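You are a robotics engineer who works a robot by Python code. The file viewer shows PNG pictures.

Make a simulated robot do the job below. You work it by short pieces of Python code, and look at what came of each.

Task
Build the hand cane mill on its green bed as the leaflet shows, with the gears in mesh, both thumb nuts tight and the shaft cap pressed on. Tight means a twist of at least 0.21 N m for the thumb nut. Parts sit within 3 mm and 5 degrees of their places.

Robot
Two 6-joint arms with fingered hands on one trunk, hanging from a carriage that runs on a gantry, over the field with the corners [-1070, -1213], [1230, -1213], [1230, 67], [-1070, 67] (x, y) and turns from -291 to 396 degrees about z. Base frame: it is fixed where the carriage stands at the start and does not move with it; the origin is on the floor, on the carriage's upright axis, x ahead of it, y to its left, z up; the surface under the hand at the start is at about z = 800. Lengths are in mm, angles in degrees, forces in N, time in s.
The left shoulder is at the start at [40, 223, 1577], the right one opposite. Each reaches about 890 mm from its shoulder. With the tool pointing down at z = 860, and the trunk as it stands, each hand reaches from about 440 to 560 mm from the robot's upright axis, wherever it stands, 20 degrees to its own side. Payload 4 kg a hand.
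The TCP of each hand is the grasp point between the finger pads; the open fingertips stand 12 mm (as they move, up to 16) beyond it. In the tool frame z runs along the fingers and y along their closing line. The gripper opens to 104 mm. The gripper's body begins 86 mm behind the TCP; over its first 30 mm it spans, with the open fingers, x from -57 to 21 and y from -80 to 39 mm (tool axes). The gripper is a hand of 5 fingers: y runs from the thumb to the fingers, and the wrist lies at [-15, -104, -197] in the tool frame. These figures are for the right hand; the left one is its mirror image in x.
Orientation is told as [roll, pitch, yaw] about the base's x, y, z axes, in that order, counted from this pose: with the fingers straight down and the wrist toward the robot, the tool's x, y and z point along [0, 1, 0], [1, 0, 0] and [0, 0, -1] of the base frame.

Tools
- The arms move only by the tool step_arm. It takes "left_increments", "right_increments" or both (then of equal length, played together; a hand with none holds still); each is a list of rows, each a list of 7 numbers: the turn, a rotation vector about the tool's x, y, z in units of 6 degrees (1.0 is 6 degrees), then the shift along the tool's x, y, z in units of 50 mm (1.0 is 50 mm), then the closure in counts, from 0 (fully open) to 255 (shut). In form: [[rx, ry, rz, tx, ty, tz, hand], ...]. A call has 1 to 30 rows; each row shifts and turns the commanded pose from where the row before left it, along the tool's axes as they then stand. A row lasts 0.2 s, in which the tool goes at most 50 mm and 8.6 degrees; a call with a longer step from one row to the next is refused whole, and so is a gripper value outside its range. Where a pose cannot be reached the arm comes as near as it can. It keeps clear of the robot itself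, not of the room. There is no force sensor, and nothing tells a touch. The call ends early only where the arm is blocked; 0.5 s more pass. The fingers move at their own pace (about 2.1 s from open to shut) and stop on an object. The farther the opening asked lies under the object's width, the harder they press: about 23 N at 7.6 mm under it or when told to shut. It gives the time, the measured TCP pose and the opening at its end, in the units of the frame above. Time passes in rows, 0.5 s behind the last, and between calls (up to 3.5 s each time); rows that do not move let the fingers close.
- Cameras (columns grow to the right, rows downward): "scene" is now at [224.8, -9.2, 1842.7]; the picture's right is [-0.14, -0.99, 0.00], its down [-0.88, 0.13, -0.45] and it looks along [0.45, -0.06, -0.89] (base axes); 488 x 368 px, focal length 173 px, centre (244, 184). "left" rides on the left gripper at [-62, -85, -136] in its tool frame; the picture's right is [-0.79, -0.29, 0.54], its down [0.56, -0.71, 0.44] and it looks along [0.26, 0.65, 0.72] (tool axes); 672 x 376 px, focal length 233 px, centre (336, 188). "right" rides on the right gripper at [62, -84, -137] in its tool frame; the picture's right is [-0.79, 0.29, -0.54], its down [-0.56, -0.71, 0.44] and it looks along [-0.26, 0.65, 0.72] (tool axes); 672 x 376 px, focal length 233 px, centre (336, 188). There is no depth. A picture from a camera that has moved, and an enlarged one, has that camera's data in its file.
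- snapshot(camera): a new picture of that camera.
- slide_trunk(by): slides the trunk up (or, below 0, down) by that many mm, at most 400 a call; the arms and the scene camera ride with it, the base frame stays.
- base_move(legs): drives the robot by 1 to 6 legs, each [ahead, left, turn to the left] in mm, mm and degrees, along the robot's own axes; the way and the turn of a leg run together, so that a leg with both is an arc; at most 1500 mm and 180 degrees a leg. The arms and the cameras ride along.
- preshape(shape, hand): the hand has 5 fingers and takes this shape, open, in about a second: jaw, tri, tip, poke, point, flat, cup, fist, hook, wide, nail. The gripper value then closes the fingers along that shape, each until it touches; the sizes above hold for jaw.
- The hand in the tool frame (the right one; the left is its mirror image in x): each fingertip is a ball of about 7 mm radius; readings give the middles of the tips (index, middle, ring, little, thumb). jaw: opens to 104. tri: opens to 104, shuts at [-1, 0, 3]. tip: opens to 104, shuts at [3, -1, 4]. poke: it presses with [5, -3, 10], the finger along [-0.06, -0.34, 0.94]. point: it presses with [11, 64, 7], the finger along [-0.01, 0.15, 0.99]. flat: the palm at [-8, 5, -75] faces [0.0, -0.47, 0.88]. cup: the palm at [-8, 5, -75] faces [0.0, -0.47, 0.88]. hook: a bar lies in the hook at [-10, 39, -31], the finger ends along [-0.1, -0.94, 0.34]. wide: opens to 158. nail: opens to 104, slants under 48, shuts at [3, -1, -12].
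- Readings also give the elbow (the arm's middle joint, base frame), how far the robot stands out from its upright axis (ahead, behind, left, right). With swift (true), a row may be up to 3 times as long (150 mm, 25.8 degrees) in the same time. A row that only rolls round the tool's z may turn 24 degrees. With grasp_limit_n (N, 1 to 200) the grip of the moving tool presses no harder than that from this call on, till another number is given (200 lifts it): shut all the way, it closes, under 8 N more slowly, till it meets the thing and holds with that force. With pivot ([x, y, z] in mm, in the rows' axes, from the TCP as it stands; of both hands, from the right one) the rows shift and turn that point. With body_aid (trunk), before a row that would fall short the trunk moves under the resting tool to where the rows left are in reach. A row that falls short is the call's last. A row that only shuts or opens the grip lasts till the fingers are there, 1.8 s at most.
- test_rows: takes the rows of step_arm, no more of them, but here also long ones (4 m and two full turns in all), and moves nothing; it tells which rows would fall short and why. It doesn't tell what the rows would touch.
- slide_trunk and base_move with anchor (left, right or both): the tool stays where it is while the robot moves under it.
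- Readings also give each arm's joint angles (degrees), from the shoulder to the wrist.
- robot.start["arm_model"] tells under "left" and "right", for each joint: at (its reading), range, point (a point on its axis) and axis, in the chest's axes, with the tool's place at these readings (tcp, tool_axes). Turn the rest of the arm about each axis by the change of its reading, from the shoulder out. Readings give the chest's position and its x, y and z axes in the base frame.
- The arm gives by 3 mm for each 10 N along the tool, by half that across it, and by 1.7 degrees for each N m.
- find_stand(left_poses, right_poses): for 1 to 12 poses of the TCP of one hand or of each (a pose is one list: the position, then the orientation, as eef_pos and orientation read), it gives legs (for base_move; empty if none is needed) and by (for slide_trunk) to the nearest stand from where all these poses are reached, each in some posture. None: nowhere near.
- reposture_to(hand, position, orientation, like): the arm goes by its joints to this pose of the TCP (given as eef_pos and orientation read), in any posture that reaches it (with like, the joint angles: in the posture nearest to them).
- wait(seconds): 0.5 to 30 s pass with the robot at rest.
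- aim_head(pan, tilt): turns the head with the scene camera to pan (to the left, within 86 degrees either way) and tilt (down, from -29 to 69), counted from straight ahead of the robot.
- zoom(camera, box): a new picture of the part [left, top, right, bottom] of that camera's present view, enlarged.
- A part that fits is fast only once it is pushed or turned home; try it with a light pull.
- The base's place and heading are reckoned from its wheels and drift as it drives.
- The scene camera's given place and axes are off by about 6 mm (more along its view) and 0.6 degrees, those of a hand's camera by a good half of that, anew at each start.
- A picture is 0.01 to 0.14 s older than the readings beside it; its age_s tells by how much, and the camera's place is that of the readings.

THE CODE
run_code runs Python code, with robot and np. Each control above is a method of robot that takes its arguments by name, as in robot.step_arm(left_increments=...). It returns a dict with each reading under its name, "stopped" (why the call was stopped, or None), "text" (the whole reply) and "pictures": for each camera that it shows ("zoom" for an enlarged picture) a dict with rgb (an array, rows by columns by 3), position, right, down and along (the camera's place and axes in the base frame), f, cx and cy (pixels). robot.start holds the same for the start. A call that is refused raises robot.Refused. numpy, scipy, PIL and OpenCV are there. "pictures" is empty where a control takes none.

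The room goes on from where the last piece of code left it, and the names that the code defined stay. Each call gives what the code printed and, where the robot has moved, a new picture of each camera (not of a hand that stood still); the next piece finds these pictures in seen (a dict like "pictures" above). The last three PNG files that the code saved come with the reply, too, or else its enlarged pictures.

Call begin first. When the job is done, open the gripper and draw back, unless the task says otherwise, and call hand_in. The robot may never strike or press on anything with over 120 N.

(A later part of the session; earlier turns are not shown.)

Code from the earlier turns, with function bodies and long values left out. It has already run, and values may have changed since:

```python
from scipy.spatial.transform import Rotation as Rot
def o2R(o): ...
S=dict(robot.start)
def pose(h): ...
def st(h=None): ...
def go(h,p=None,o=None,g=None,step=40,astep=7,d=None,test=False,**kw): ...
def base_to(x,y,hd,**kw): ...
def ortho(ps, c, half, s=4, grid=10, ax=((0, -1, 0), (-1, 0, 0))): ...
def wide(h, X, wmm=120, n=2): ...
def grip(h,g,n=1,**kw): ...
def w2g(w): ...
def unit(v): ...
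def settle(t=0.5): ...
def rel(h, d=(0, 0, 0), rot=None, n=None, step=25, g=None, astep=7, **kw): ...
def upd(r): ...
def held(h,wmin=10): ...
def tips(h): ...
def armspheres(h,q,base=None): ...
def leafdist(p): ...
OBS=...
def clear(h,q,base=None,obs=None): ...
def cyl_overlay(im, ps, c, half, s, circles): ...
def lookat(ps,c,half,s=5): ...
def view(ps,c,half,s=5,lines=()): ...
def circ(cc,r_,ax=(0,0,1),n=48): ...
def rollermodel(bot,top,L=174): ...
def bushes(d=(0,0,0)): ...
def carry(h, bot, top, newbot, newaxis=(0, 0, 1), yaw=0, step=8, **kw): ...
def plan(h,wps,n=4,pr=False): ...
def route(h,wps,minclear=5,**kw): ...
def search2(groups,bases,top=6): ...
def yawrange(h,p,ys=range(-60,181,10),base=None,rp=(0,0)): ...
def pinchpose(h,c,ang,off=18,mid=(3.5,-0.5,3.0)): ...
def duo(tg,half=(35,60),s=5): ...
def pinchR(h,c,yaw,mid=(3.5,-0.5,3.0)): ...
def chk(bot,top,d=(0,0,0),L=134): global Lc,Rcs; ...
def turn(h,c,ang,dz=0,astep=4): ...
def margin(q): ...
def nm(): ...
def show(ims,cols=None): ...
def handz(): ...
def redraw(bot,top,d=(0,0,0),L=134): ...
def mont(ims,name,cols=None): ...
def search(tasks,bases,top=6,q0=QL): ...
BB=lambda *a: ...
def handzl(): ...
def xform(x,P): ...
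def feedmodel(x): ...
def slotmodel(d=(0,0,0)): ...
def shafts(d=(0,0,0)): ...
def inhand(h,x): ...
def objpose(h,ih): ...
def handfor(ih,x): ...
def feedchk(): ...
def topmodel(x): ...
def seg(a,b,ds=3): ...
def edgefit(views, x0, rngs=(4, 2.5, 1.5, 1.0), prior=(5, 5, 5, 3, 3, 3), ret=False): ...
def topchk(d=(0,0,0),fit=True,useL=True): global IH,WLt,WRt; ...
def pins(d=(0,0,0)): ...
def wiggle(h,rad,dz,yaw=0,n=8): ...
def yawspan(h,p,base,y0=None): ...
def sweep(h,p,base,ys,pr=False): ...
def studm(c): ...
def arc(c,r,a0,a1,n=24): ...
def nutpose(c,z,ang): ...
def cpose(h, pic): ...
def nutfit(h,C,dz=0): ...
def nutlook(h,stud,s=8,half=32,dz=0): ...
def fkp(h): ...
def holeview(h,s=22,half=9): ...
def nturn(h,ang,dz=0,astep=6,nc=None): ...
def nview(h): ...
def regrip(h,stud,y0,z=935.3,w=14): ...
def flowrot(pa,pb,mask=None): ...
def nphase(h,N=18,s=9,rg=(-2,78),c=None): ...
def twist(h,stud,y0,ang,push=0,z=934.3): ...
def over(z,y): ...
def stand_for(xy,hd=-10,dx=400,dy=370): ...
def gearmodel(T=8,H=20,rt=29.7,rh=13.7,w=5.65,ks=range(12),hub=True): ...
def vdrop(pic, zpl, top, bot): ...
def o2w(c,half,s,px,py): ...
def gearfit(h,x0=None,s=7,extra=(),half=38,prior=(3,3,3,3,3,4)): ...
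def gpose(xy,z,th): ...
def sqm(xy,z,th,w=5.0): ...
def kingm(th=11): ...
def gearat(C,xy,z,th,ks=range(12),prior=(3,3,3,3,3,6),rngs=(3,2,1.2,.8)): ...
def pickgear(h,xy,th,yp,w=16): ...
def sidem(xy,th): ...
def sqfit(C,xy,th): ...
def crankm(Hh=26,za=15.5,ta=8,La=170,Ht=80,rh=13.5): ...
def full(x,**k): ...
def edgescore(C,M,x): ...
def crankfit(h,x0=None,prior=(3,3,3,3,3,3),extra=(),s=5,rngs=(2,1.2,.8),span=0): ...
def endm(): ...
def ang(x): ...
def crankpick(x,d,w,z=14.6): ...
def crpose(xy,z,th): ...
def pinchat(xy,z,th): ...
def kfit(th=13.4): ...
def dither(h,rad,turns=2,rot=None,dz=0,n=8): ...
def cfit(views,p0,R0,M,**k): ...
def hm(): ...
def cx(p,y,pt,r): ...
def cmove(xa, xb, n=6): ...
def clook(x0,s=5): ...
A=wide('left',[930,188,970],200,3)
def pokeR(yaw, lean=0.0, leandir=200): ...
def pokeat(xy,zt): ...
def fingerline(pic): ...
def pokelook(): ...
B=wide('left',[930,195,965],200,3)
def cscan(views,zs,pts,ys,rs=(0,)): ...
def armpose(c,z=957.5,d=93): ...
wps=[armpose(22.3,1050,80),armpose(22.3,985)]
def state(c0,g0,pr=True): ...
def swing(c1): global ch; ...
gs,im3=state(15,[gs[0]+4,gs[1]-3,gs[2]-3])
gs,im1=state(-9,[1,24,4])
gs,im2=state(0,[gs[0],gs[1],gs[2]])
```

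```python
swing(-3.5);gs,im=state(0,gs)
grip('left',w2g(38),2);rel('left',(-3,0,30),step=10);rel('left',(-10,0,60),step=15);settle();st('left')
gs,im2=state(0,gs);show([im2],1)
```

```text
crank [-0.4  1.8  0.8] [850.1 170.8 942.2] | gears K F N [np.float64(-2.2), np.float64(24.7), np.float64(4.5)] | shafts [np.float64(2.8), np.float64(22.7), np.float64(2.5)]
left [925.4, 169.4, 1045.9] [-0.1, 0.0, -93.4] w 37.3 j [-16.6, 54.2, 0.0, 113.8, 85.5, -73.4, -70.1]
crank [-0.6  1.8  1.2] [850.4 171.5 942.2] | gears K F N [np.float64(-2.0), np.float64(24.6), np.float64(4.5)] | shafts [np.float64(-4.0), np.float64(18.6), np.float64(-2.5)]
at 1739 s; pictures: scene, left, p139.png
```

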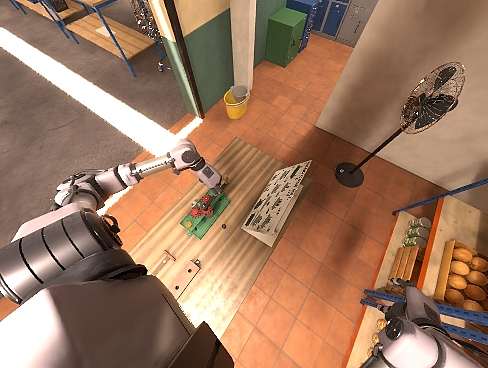

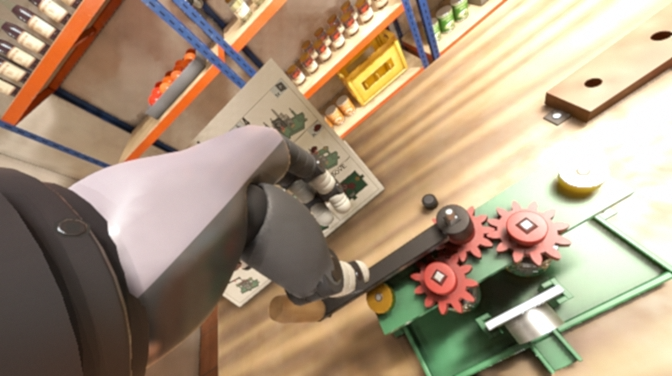

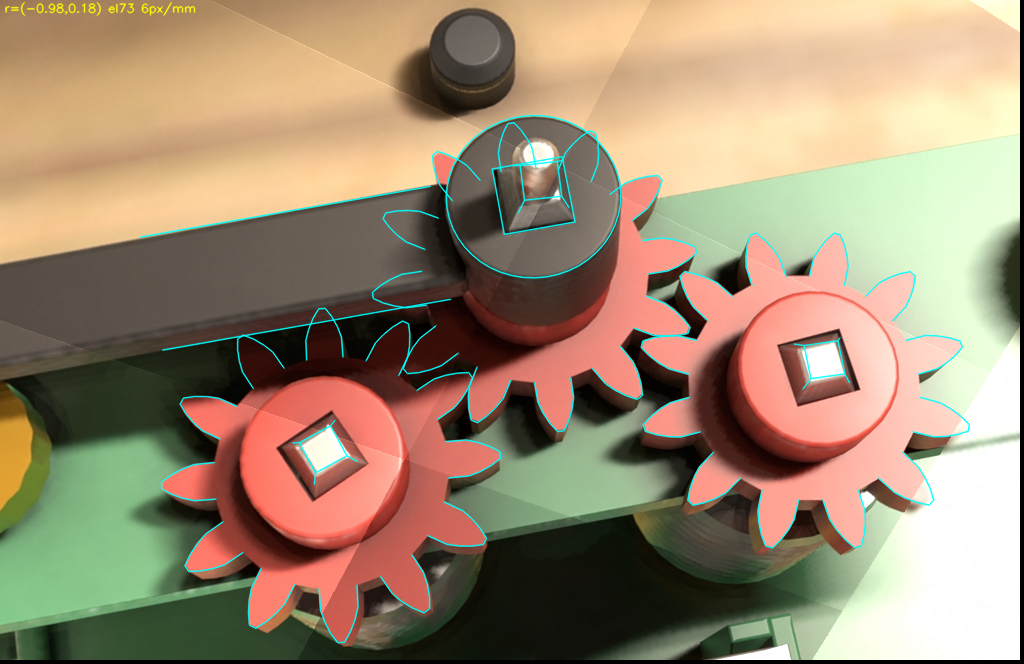

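```python
OBS['handle']=((1020,171),14,1020)
route('left',[([930,160,1085],[0,0,-50]),([960,140,1090],[0,0,-10])])
base_to(380,-225,-10);st()
route('left',[([847,60,1000],[0,0,0])]);upd(robot.slide_trunk(by=1445-S['chest position'][2]));st('left')
route('left',[([847,62,890],[0,0,0])])
A=wide('left',[847,68,810],50,1)
wps=[([790,50,880],[0,0,0]),([760,50,850],[0,0,-15])];plan('left',wps);route('left',wps)
B=wide('left',[847,68,810],50,1)
show([ortho(A,[847,68,816],25,12,5),view(A,[847,68,810],25,12),view(B,[847,68,810],25,12)],3)
```

```text
Traceback (most recent call last):
  File "code240", line 2, in <module>
    route('left',[([930,160,1085],[0,0,-50]),([960,140,1090],[0,0,-10])])
    ~~~~~^^^^^^^^^^^^^^^^^^^^^^^^^^^^^^^^^^^^^^^^^^^^^^^^^^^^^^^^^^^^^^^^
  File "code69", line 9, in route
    raise RuntimeError('bad route: err %s margin %s %s clear %s'%(max(e for q,e in out),min(ms),out[int(np.argmin(ms))][0].round(),cl))
RuntimeError: bad route: err 2.3 margin 2.0593774001998497 [-28.  39.   0. 133.  22. -62.  20.] clear (91, 'handle')
at 1739 s; pictures: none, as the robot has not moved
```

```python
upd(robot.slide_trunk(by=40))
route('left',[([990,150,1085],[0,0,-60]),([1000,140,1085],[0,0,-10])])
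base_to(380,-225,-10);st()
route('left',[([847,55,1040],[0,0,0])]);upd(robot.slide_trunk(by=1445-S['chest position'][2]));st('left')
route('left',[([847,62,890],[0,0,0])])
A=wide('left',[847,68,810],50,1)
wps=[([790,50,880],[0,0,0]),([760,50,850],[0,0,-15])];plan('left',wps);route('left',wps)
B=wide('left',[847,68,810],50,1)
show([ortho(A,[847,68,816],25,12,5),view(A,[847,68,810],25,12),view(B,[847,68,810],25,12)],3)
```

```text
left [837.7, 50.4, 1084.8] [0.2, 0.0, -10.3] w 37.3 j [-16.1, 23.5, 0.0, 120.6, 15.3, -65.9, 12.3]
right [779.0, -632.7, 1195.1] [0.0, -0.1, -9.5] w 69.9 j [2.5, 18.8, 0.0, 126.2, 15.6, -90.1, 10.7]
base [382.1, -229.0, -9.6] chest [381.8, -231.1, 1547.2] t 1745.8
left [846.8, 54.1, 938.7] [0.1, 0.2, -0.1] w 37.3 j [-13.8, 16.1, 0.0, 111.3, 5.1, -61.3, 17.6]
err 0.0 margin 23.1 [-22.  12.   0. 108.   1. -49.  18.] clear (6, 'gears') end [-26.  16.   0. 106.  15. -42.  -1.]
at 1753 s; pictures: scene, right, left, p140.png
```

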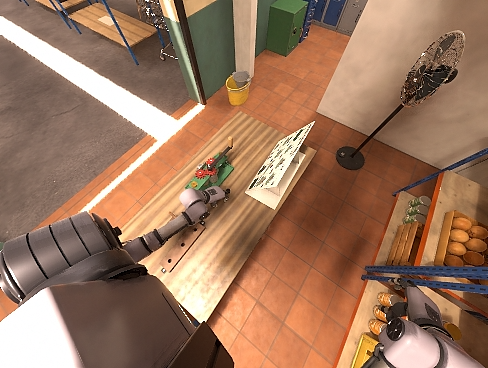

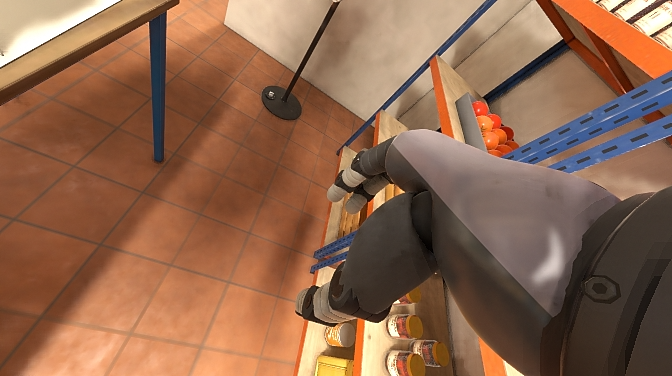

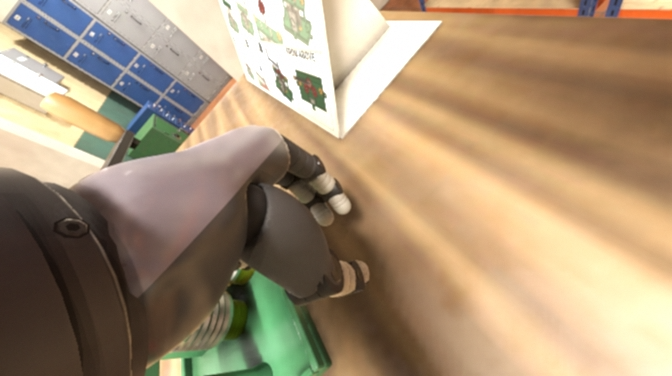

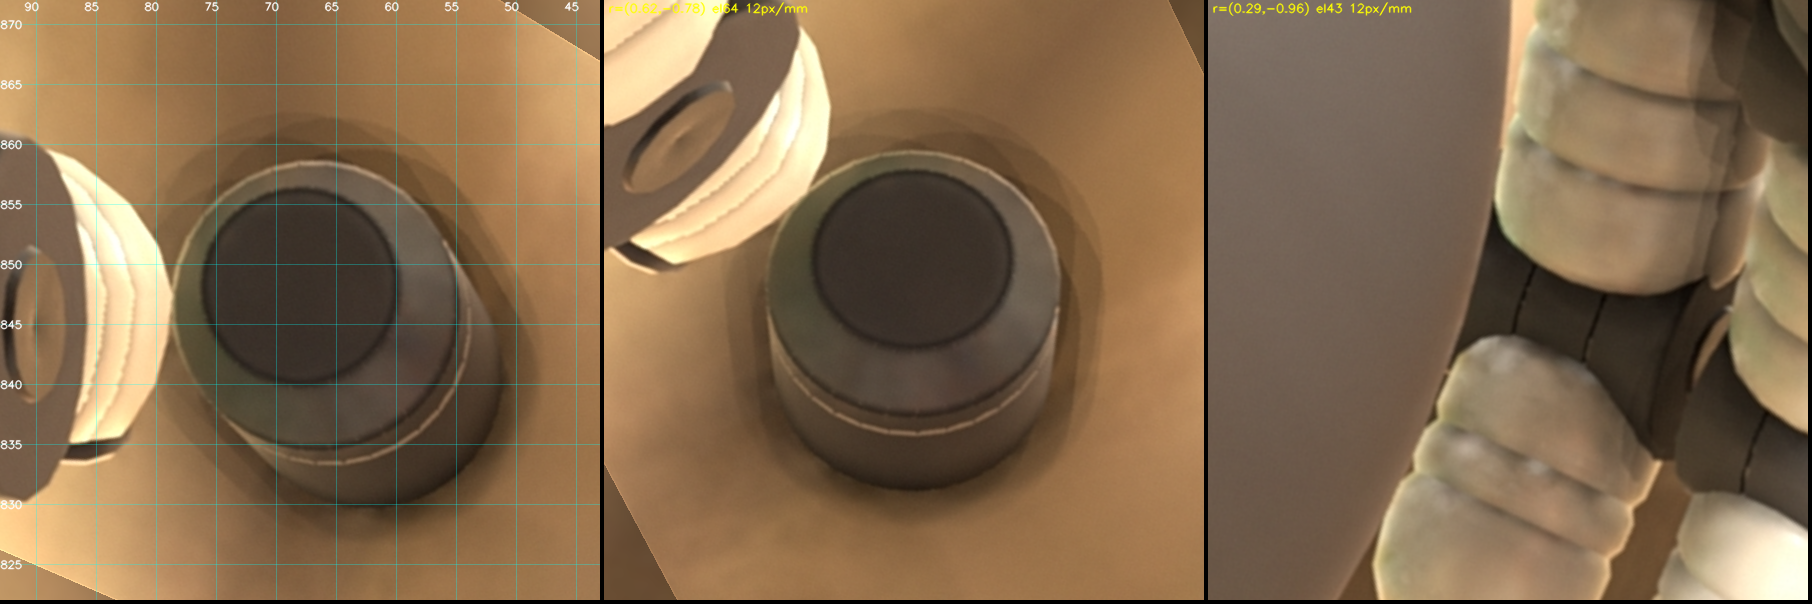

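```python
def capm(az=None,sg=1):
    if az is None: return [circ([0,0,19],8),circ([0,0,15],12)]
    return [circ([0,0,19],8),arc([0,0,15],12,az-10,az+170,30),arc([0,0,0],12,az+5,az+70,14)]
azA=np.degrees(np.arctan2(*(A[0]['position']-[847,67,0])[[1,0]]))
xa=edgefit([(A,[circ([0,0,19],8)])],np.array([846.9,66.7,800,0,0,0]),rngs=(2,1.2,.8),prior=(3,3,.01,.01,.01,.01))
xb=edgefit([(A,[arc([0,0,0],12,azA-70,azA+70,24)])],np.array([846.9,66.7,800,0,0,0]),rngs=(2,1.2,.8),prior=(3,3,.01,.01,.01,.01))
xc=edgefit([(A,[circ([0,0,15],12)])],np.array([846.9,66.7,800,0,0,0]),rngs=(1.2,.8),prior=(3,3,.01,.01,.01,.01))
cap=xb[:2]
R_=o2R([0,0,-5]);pg=np.r_[cap,812.9]-R_@np.array([1.0,0.6,0])
grip('left',w2g(42),1)
wps=[([810,55,880],R_),(pg+[0,0,45],R_)];plan('left',wps+[(pg,R_)]);route('left',wps,minclear=-10)
go('left',pg+[0,0,6],R_,step=8);settle();go('left',pg,R_);settle();st('left')
C=wide('left',np.r_[cap,810],50,1);show([view(C,np.r_[cap,810],32,9,[xform(xb,l) for l in capm()])],1)
```

```text
fit [846.91  67.04 800.     0.    -0.    -0.  ] n 48 med 0.16 inl 1.0
fit [846.54  66.76 800.     0.    -0.     0.  ] n 24 med 0.04 inl 0.88
fit [847.    66.88 800.     0.    -0.    -0.  ] n 48 med 0.13 inl 0.98
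err 0.0 margin 24.4 [-10.  13.   0.  86.  10. -39.   6.] clear (-5, 'gears') end [-10.  13.   0.  86.  10. -39.   6.]
left [844.7, 65.0, 815.1] [-0.2, -0.2, -4.9] w 42.0 j [-10.6, 13.3, 0.0, 86.5, 9.7, -39.0, 6.5]
at 1759 s; pictures: scene, left, p141.png
```

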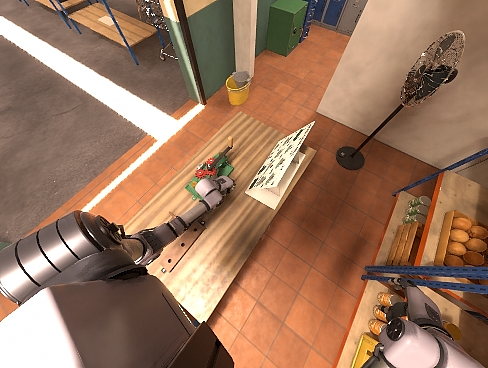

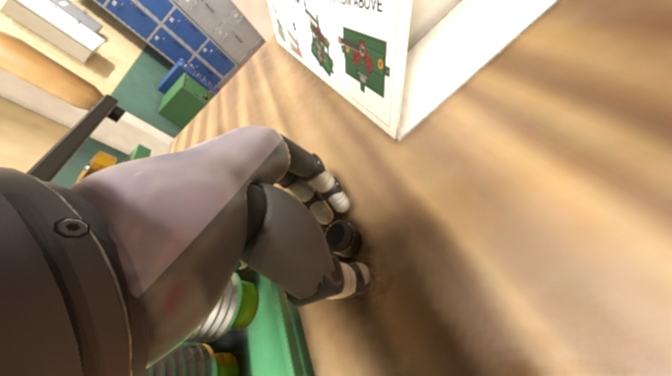

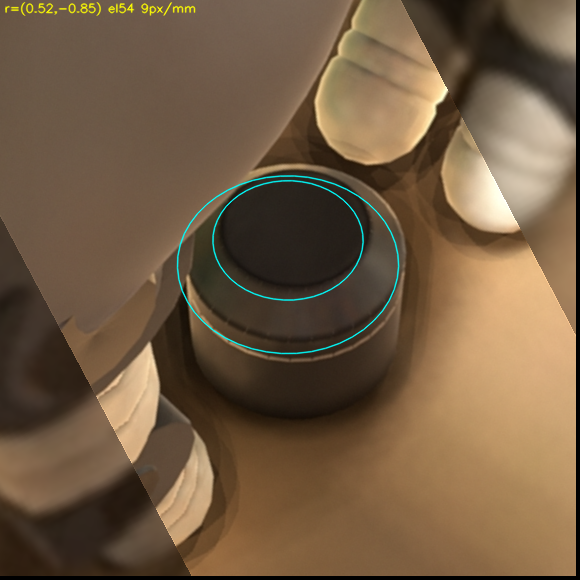

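```python
def capfit(h,x0=None,prior=(3,3,3,3,3,.01),extra=(),s=9,half=32,c=None):
    p,R=pose(h);C=wide(h,p+[0,0,-4],52,1);pc,Rc_=cpose(h,C[0])
    if x0 is None: x0=np.r_[pc+Rc_@PI[0],0,0,0]
    az=np.degrees(np.arctan2(*(C[0]['position']-x0[:3])[[1,0]]))
    M=[circ([0,0,19],8.1),arc([0,0,15],12,az-5,az+100,20),arc([0,0,11.2],12.1,az-5,az+80,16),arc([0,0,0],12,az+5,az+70,14)]
    sc=[(edgescore(C,M,x0+[dx,dy,0,0,0,0]),dx,dy) for dx in np.arange(-3,3.1,.5) for dy in np.arange(-3,3.1,.5)];_,dx,dy=max(sc)
    x=edgefit([(C,M)],x0+[dx,dy,0,0,0,0],rngs=(1,.7,.5),prior=prior)
    Rg=Rot.from_rotvec(np.radians(x[3:])).as_matrix();ih=(Rc_.T@(x[:3]-pc),Rc_.T@Rg)
    print('  cap at',x[:3].round(1),'axis',Rg[:,2].round(3),'| in hand',ih[0].round(1),ih[1][:,2].round(3),'cam tcp',pc.round(1))
    return x,ih,view(C,p+[0,0,-4],half,s,[xform(x,l) for l in M]+list(extra))
x,PI,im0=capfit('left',np.r_[cap,800,0,0,0],prior=(3,3,.01,.01,.01,.01))
print(fkp('left'))
p,R=pose('left');d=R@np.array([PI[0][0]-1.0,PI[0][1]-0.6,0]);print(d)
rel('left',(d[0],d[1],-1.2),n=2);settle();st('left')
grip('left',w2g(30),1);grip('left',w2g(23),2);tips('left');grip('left',w2g(16),3);settle();tips('left');st('left')
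x,PI,im1=capfit('left',np.r_[x[:3],0,0,0])
rel('left',(0,0,25),step=8);settle();st('left');x,PI,im2=capfit('left');settle(2);x,PI,im3=capfit('left');show([im1,im2,im3],3)
```

```text
fit [848.28  66.85 800.    -0.     0.     0.  ] n 97 med 0.06 inl 0.97
  cap at [848.3  66.9 800. ] axis [0. 0. 1.] | in hand [ 2.8  2.8 16. ] [-0.  0. -1.] cam tcp [845.2  64.4 816. ]
[844.7  64.3 814.6]
[2.38 1.6  0.  ]
left [846.8, 65.2, 813.8] [-0.2, -0.2, -4.8] w 42.0 j [-10.2, 13.4, 0.0, 85.9, 10.0, -38.9, 6.2]
  tips [-7.0, 18.1, 3.5] [10.2, 17.7, 3.3] [0.0, -18.4, 2.4] w 23.7
  tips [-7.2, 15.4, 4.3] [9.8, 14.5, 4.1] [-0.8, -15.8, 3.0] w 17.9
left [846.7, 65.2, 813.8] [-0.2, -0.2, -4.8] w 17.9 j [-10.2, 13.4, 0.0, 85.9, 10.0, -38.9, 6.2]
fit [846.73  66.48 801.7   -0.59   1.47   0.  ] n 96 med 0.06 inl 0.97
  cap at [846.7  66.5 801.7] axis [0.03 0.01 1.  ] | in hand [ 0.3  0.6 12.4] [ 0.01  0.03 -1.  ] cam tcp [846.1  66.3 814.1]
left [846.9, 66.3, 838.7] [-0.2, -0.2, -4.8] w 18.8 j [-11.7, 14.7, 0.0, 91.7, 10.0, -43.0, 7.9]
fit [845.86  67.1  826.82   0.16  -0.06   0.  ] n 95 med 0.04 inl 0.98
  cap at [845.9  67.1 826.8] axis [-0. -0.  1.] | in hand [ 1.1  0.6 12.9] [-0.01  0.   -1.  ] cam tcp [845.2  66.1 839.8]
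fit [845.64  67.13 826.86   0.34   1.04   0.  ] n 94 med 0.04 inl 0.98
  cap at [845.6  67.1 826.9] axis [ 0.02 -0.01  1.  ] | in hand [ 1.1  0.4 12.9] [-0.01  0.02 -1.  ] cam tcp [845.2  66.1 839.8]
at 1768 s; pictures: scene, left, p142.png
```

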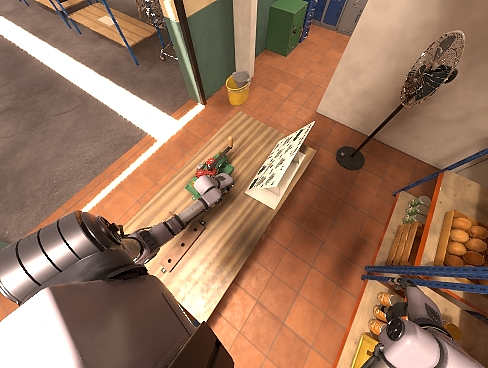

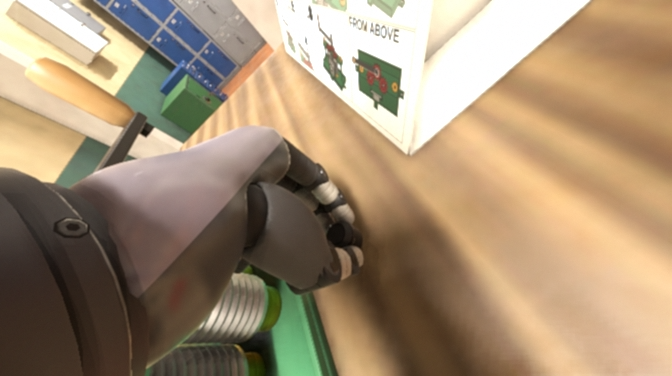

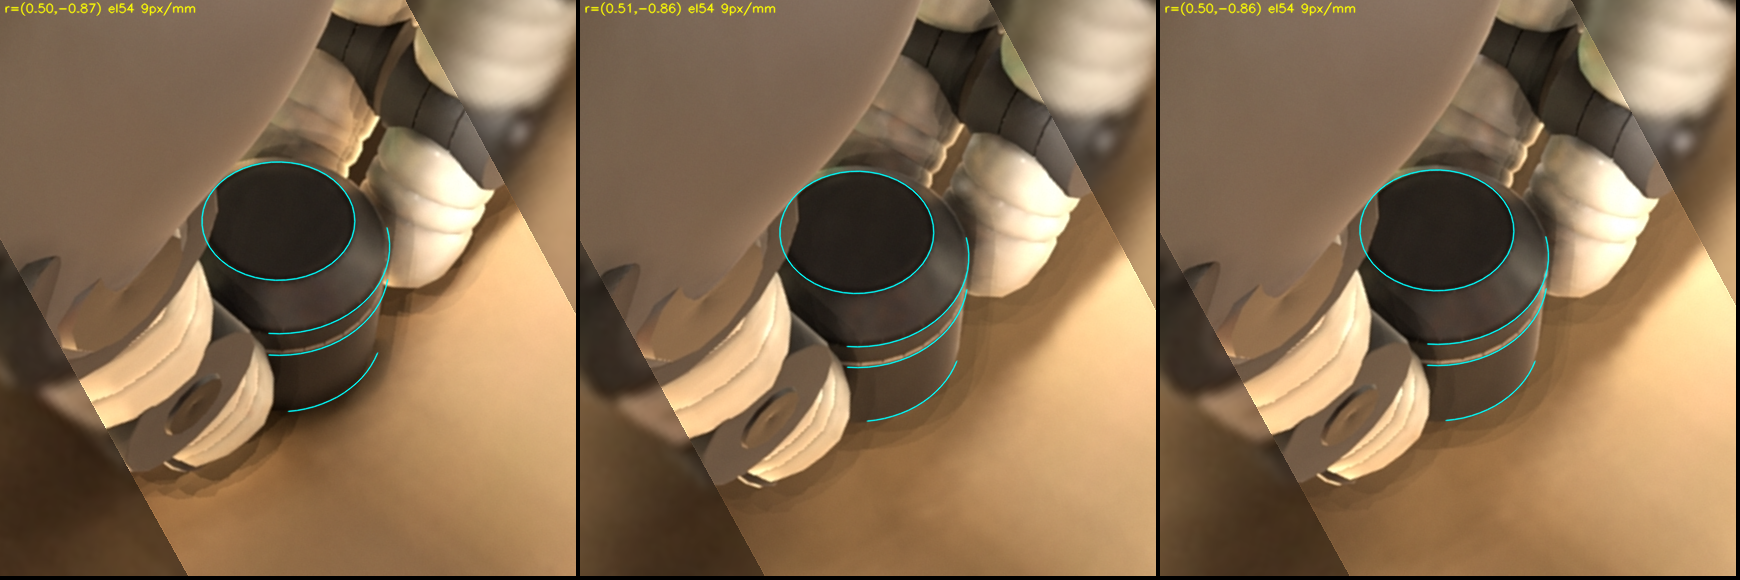

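```python
route('left',[([847,58,940],[0,0,-5])],minclear=-10);held('left',12)
upd(robot.slide_trunk(by=110));base_to(455,-160,-10);held('left',12);upd(robot.slide_trunk(by=1525-S['chest position'][2]));st()
K=np.array([850.3,171.5])
def cappose(z,yaw,xy=None):
    R=o2R([0,0,yaw]);return np.r_[K if xy is None else xy,z]-R@np.array([1.1,0.5,12.9]),R
def pinfit(h='left'):
    C=wide(h,[*K,980],45,1);az=np.degrees(np.arctan2(*(C[0]['position']-[*K,0])[[1,0]]))
    M=[circ([0,0,986],2.35),arc([0,0,968],13.7,az-80,az+110,40)]
    sc=[(edgescore(C,M,np.array([K[0]+dx,K[1]+dy,0,0,0,0])),dx,dy) for dx in np.arange(-3,3.1,.5) for dy in np.arange(-3,3.1,.5)];_,dx,dy=max(sc)
    x=edgefit([(C,M[:1])],np.array([K[0]+dx,K[1]+dy,0,0,0,0]),rngs=(1.2,.8,.5),prior=(3,3,.01,.01,.01,.01))
    return x,[xform(x,l) for l in M]
ims=[]
for wps in ([cappose(1035,-10,[880,160]),cappose(1012,10)],[cappose(1012,-40),cappose(1012,-80)]):
    route('left',wps,step=15);xp,L_=pinfit();x,PI,im=capfit('left',extra=L_,half=50,s=7);ims.append(im);print('cap-pin',(x[:2]-xp[:2]).round(1),'read',S['left_eef_pos'])
show(ims,2)
```

```text
left [922.7, 127.3, 1018.6] [0.3, 0.1, -5.3] w 18.1 j [-14.2, 18.7, 0.0, 111.7, 10.0, -60.4, 13.1]
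right [854.2, -561.4, 1172.4] [0.0, -0.1, -9.5] w 69.9 j [2.6, 18.9, 0.0, 126.3, 15.7, -90.3, 10.7]
base [457.7, -154.3, -9.7] chest [457.2, -159.2, 1524.9] t 1774.8
fit [850.63 170.88   0.     0.    -0.    -0.  ] n 48 med 0.09 inl 1.0
fit [ 849.53  170.4  1012.67   -0.67    2.74    0.  ] n 96 med 0.04 inl 0.98
  cap at [ 849.5  170.4 1012.7] axis [0.05 0.01 1.  ] | in hand [ 1.   0.4 12.5] [ 0.    0.05 -1.  ] cam tcp [ 849.2  169.3 1025.2]
cap-pin [-1.1 -0.5] read [850.7, 170.3, 1025.1]
fit [850.59 171.47   0.     0.    -0.    -0.  ] n 47 med 0.11 inl 0.96
fit [ 847.74  171.13 1013.67    6.19    0.32   -0.  ] n 96 med 0.06 inl 0.99
  cap at [ 847.7  171.1 1013.7] axis [ 0.01 -0.11  0.99] | in hand [ 1.5  0.3 13.2] [-0.01  0.11 -0.99] cam tcp [ 846.2  171.2 1026.9]
cap-pin [-2.8 -0.3] read [848.5, 171.4, 1026.6]
at 1783 s; pictures: scene, right, left, p143.png
```

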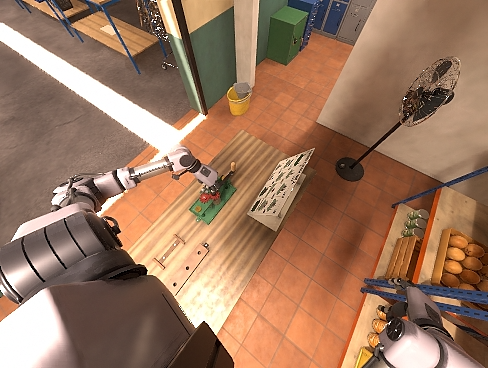

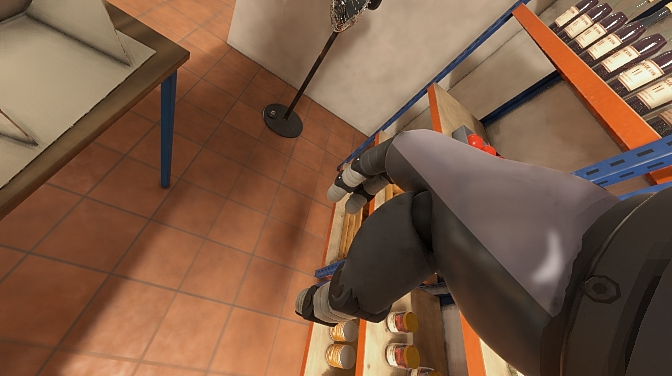

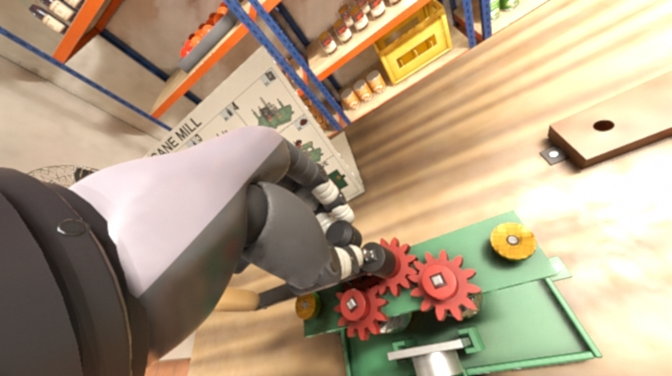

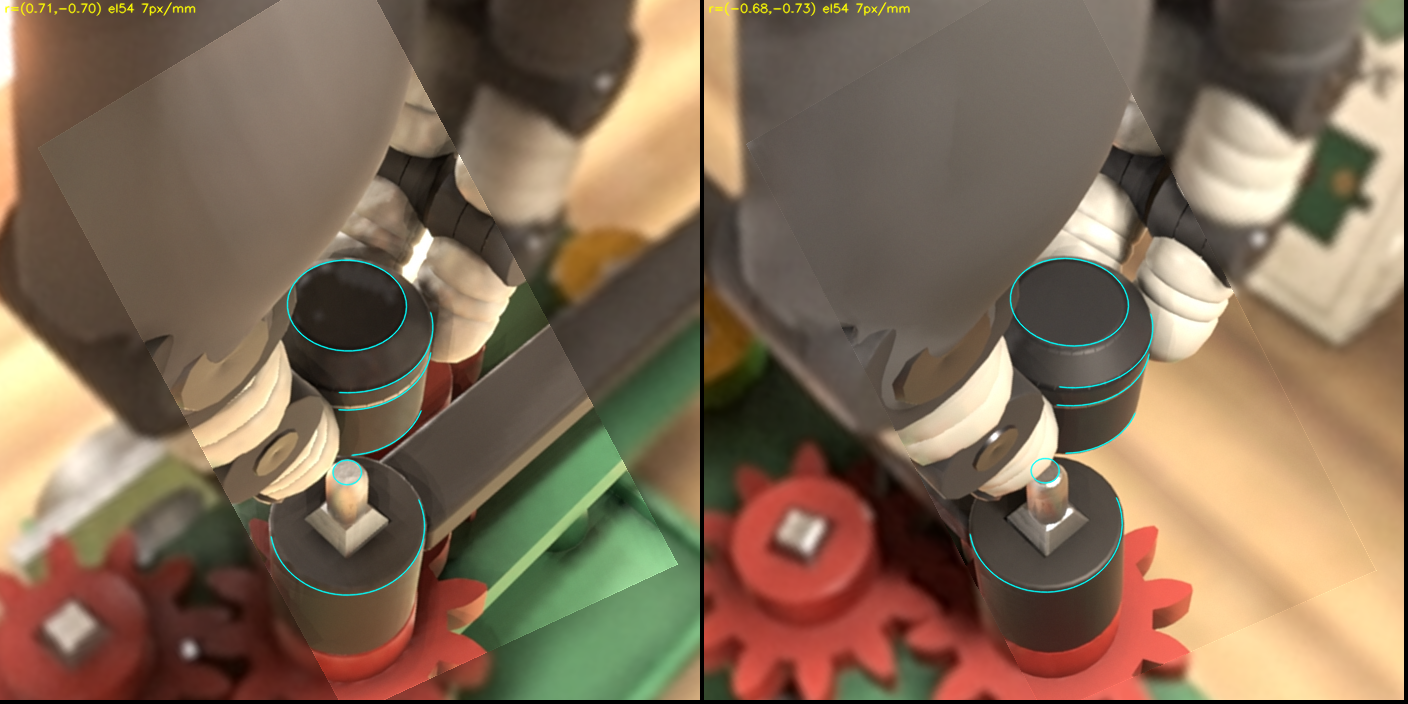

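```python
print(pose('left'))
x,PI,im=capfit('left')
print(x)
```

```text
(array([ 848.5,  171.4, 1026.6]), array([[ 0.98,  0.18, -0.  ],
       [ 0.18, -0.98,  0.  ],
       [ 0.  , -0.  , -1.  ]]))
fit [ 847.8   171.23 1013.72    6.43   -0.26    0.  ] n 96 med 0.06 inl 0.98
  cap at [ 847.8  171.2 1013.7] axis [-0.01 -0.11  0.99] | in hand [ 1.6  0.2 13.2] [-0.03  0.11 -0.99] cam tcp [ 846.2  171.2 1026.9]
[ 847.8   171.23 1013.72    6.43   -0.26    0.  ]
at 1783 s; pictures: 2972_zoom.png
```

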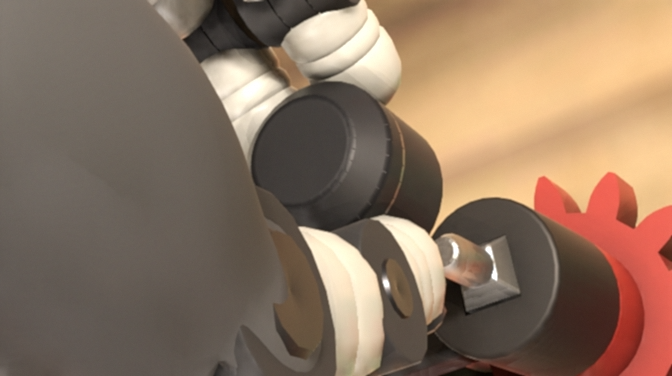

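```python
def pivot_rel(h,c,rot,d=(0,0,0),n=None):
    p,R=pose(h);Q=Rot.from_rotvec(np.radians(rot)).as_matrix()
    p1=np.array(c)+Q@(p-np.array(c))+np.array(d)
    return rel(h,p1-p,rot,n=n)
p,R=pose('left')
cb=p+R@np.array([1.6,0.2,13.2])
pivot_rel('left',cb,[-6.4,0.3,0],[2.0,0,-8],n=5)
settle(0.5)
xp,pl=pinfit()
x,PI,im=capfit('left',x0=None,extra=pl)
print('pin',xp[:2],'cap-pin',x[:2]-xp[:2]);print(pose('left'))
show(im) if False else None
im.save('cap1.png') if hasattr(im,'save') else None
print(type(im))
```

```text
fit [850.82 170.62  -0.    -0.    -0.     0.  ] n 34 med 0.14 inl 0.91
fit [ 848.18  171.12 1008.02   -0.26    1.93   -0.  ] n 95 med 0.06 inl 0.96
  cap at [ 848.2  171.1 1008. ] axis [0.03 0.01 1.  ] | in hand [ 1.1 -0.2 13.1] [ 0.01  0.11 -0.99] cam tcp [ 847.2  172.2 1021.1]
pin [850.82 170.62] cap-pin [-2.63  0.49]
(array([ 850.3,  173.7, 1019.3]), array([[ 0.98,  0.18, -0.01],
       [ 0.17, -0.98, -0.11],
       [-0.03,  0.11, -0.99]]))
<class 'numpy.ndarray'>
at 1785 s; pictures: scene, left, 2976_zoom.png, 2978_zoom.png
```

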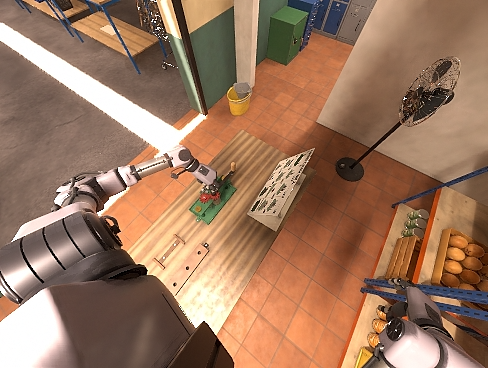

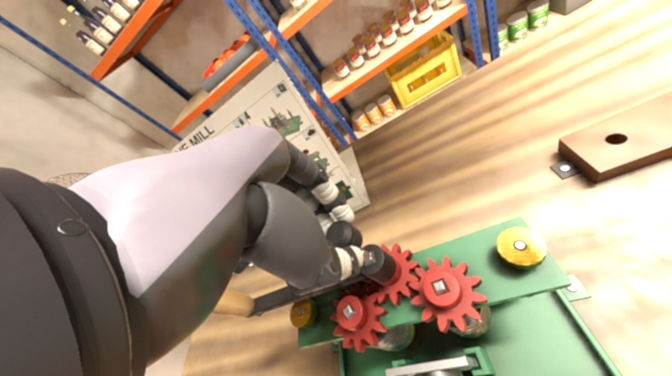

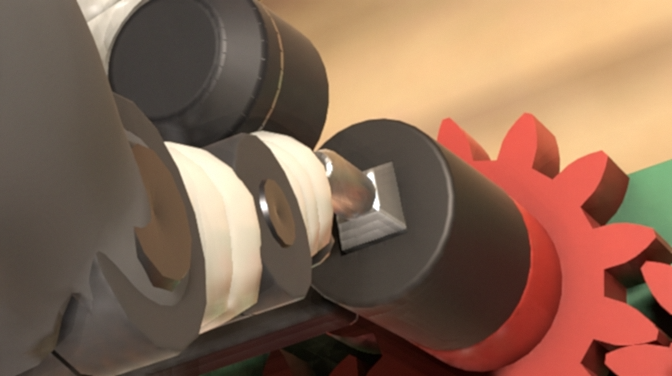

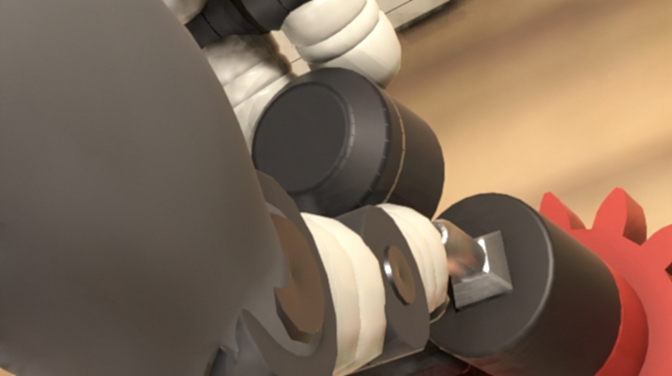

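```python
from PIL import Image
rel('left',[2.6,-0.5,-14],rot=[0,-1.0,0],n=5);settle(0.5)
def hubfit(h='left'):
    C=wide(h,[*K,972],45,1);az=np.degrees(np.arctan2(*(C[0]['position']-[*K,0])[[1,0]]))
    M=[arc([0,0,968],13.7,az+20,az+190,50)]
    sc=[(edgescore(C,M,np.array([K[0]+dx,K[1]+dy,0,0,0,0])),dx,dy) for dx in np.arange(-3,3.1,.5) for dy in np.arange(-3,3.1,.5)];_,dx,dy=max(sc)
    x=edgefit([(C,M)],np.array([K[0]+dx,K[1]+dy,0,0,0,0]),rngs=(1.2,.8,.5),prior=(3,3,.01,.01,.01,.01))
    return x,[xform(x,l) for l in M+[circ([0,0,986],2.35),circ([0,0,973],3.5)]]
xh,pl=hubfit()
x,PI,im=capfit('left',extra=pl,half=40,s=9)
print('hub',xh[:2],'cap-hub',x[:2]-xh[:2]);print(pose('left')[0])
Image.fromarray(im).save('cap1.png')
```

```text
fit [850.99 171.08  -0.     0.     0.    -0.  ] n 36 med 0.06 inl 0.97
fit [851.92 172.25 992.55  -0.83  -0.51   0.  ] n 94 med 0.06 inl 0.98
  cap at [851.9 172.2 992.6] axis [-0.01  0.01  1.  ] | in hand [ 1.2 -0.5 12.6] [-0.01  0.1  -0.99] cam tcp [ 850.7  173.  1005.1]
hub [850.99 171.08] cap-hub [0.93 1.17]
[ 852.1  172.8 1004.8]
at 1787 s; pictures: scene, left, cap1.png
```

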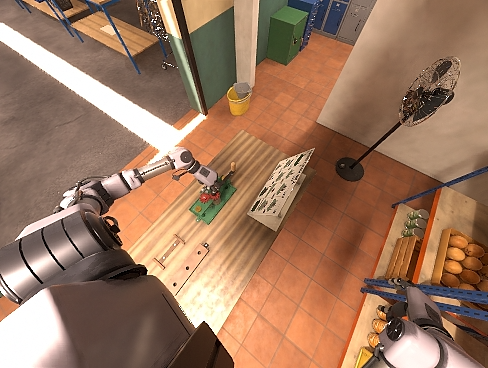

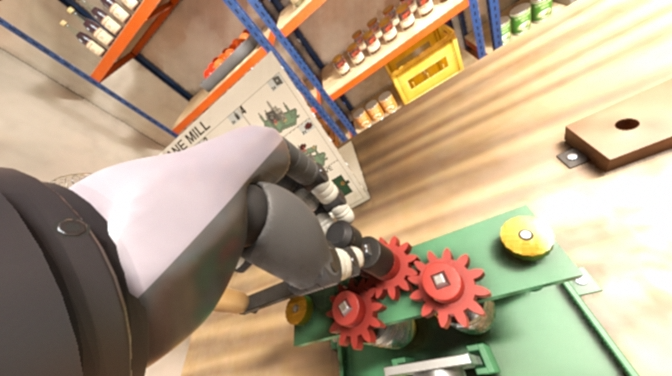

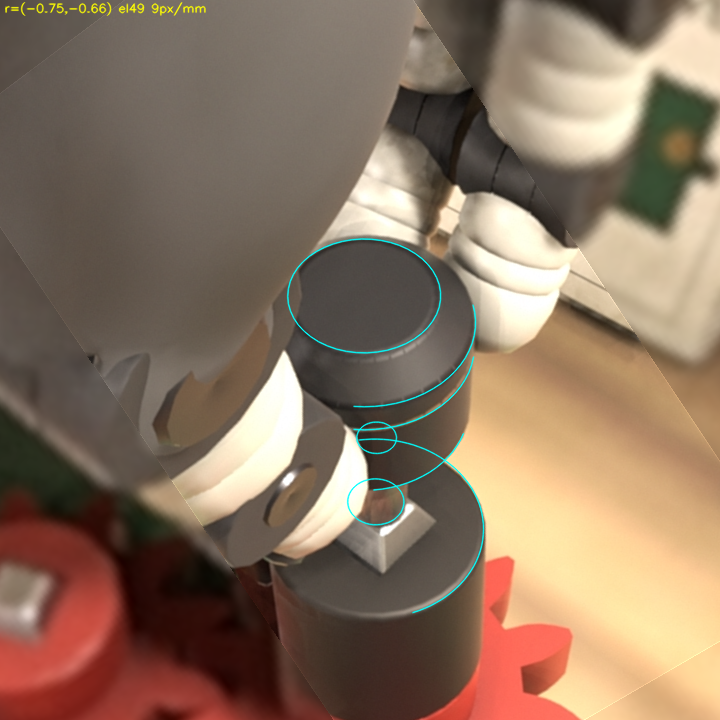

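```python
def capstep(d,rot=None,n=3,name='cap1.png'):
    global x,PI,xh
    rel('left',d,rot=rot,n=n);settle(0.5)
    xh,pl=hubfit()
    x,PI,im=capfit('left',extra=pl,half=40,s=9)
    print('hub',xh[:2],'cap-hub',x[:2]-xh[:2],'z',x[2].round(1),'tcp',pose('left')[0],'open',S['left_opening'] if 'left_opening' in S else None)
    Image.fromarray(im).save(name)
capstep([-0.9,-1.1,-4])
```

```text
fit [852.   169.68   0.     0.    -0.     0.  ] n 41 med 0.06 inl 0.95
fit [851.7  170.15 990.17  -0.05   0.82  -0.  ] n 95 med 0.08 inl 0.96
  cap at [851.7 170.1 990.2] axis [0.01 0.   1.  ] | in hand [ 0.8 -0.1 12.1] [ 0.01  0.11 -0.99] cam tcp [ 850.8  171.2 1002.2]
hub [852.   169.68] cap-hub [-0.3   0.47] z 990.2 tcp [ 852.3  172.3 1000.3] open None
at 1788 s; pictures: scene, left, cap1.png
```

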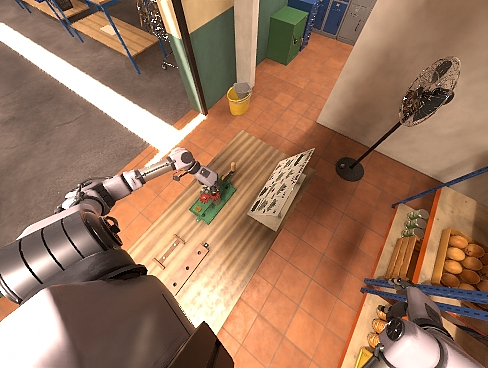

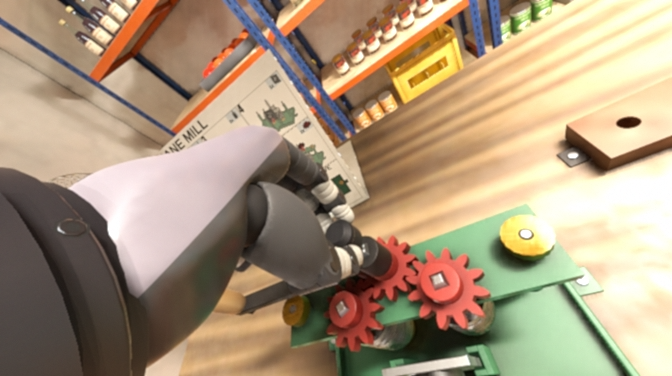

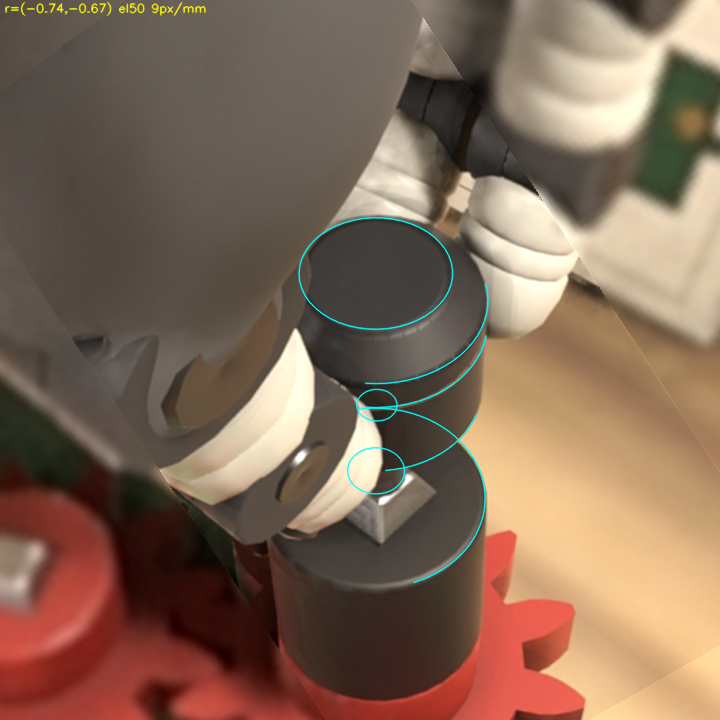

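```python
capstep([0.2,-0.3,-4],name='cap0.png')
capstep([0,0,-3])
print([k for k in S.keys()])
```

```text
fit [851.27 170.15  -0.     0.     0.    -0.  ] n 41 med 0.07 inl 0.88
fit [853.36 166.23 981.73   1.3    3.45   0.  ] n 89 med 0.09 inl 0.98
  cap at [853.4 166.2 981.7] axis [ 0.06 -0.02  1.  ] | in hand [ 2.   2.7 15.5] [ 0.04  0.14 -0.99] cam tcp [850.8 170.2 996.9]
hub [851.27 170.15] cap-hub [ 2.09 -3.92] z 981.7 tcp [851.4 171.2 996.5] open None
fit [851.53 168.44  -0.     0.     0.    -0.  ] n 36 med 0.08 inl 0.94
fit [854.82 163.88 977.9    0.63   4.76   0.  ] n 83 med 0.09 inl 0.95
  cap at [854.8 163.9 977.9] axis [ 0.08 -0.01  1.  ] | in hand [ 3.5  4.7 18.3] [ 0.07  0.13 -0.99] cam tcp [850.4 169.9 995.6]
hub [851.53 168.44] cap-hub [ 3.29 -4.56] z 977.9 tcp [852.  171.1 994.9] open None
['stopped', 'text', 'clock', 'left_eef_pos', 'left_orientation', 'left_width', 'left_shape', 'left_fingertips', 'left_joint angles', 'left_elbow', 'right_eef_pos', 'right_orientation', 'right_width', 'right_shape', 'right_fingertips', 'right_joint angles', 'right_elbow', 'trunk travel left (down, up)', 'robot x, y, heading', 'stands out', 'chest position', 'chest axes', 'head pan, tilt', 'pictures', 'arm_model', 'right hand out of reach, approached as far as the arm can', "right joints allow a turn about the tool's z of", "left joints allow a turn about the tool's z of", 'short', 'left hand out of reach, approached as far as the arm can']
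at 1792 s; pictures: scene, left, cap0.png, cap1.png
```

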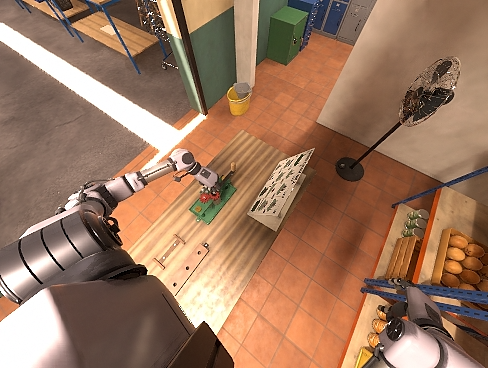

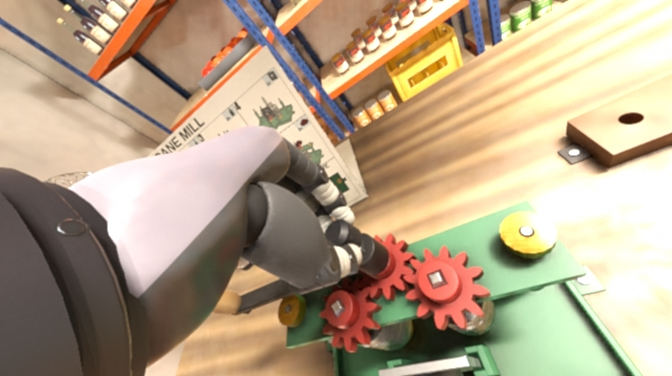

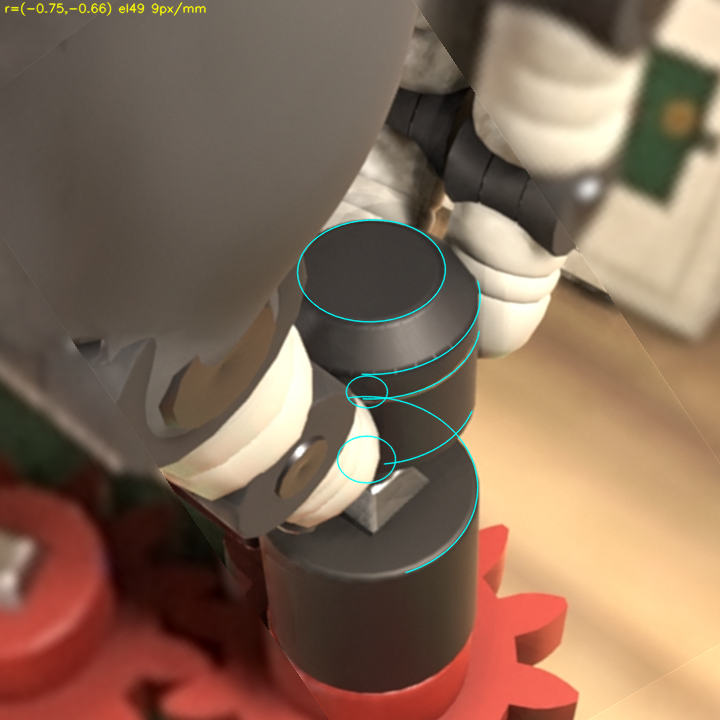

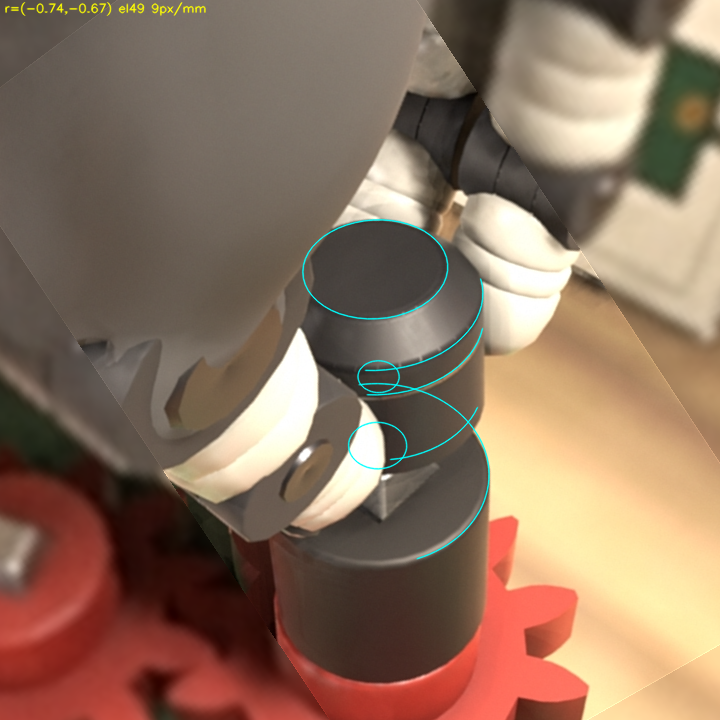

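```python
p,R=pose('left');C=wide('left',p+[0,0,-8],52,1)
Image.fromarray(view(C,p+[0,0,-8],28,14)).save('cap1.png')
print(S['left_width'],S['left_fingertips'])
```

```text
16.1 [[-6.6, 13.4, 2.3], [9.9, 12.7, 4.3], [26.1, -7.2, -57.2], [41.5, -8.4, -62.4], [0.0, -14.3, 2.4]]
at 1792 s; pictures: cap1.png
```

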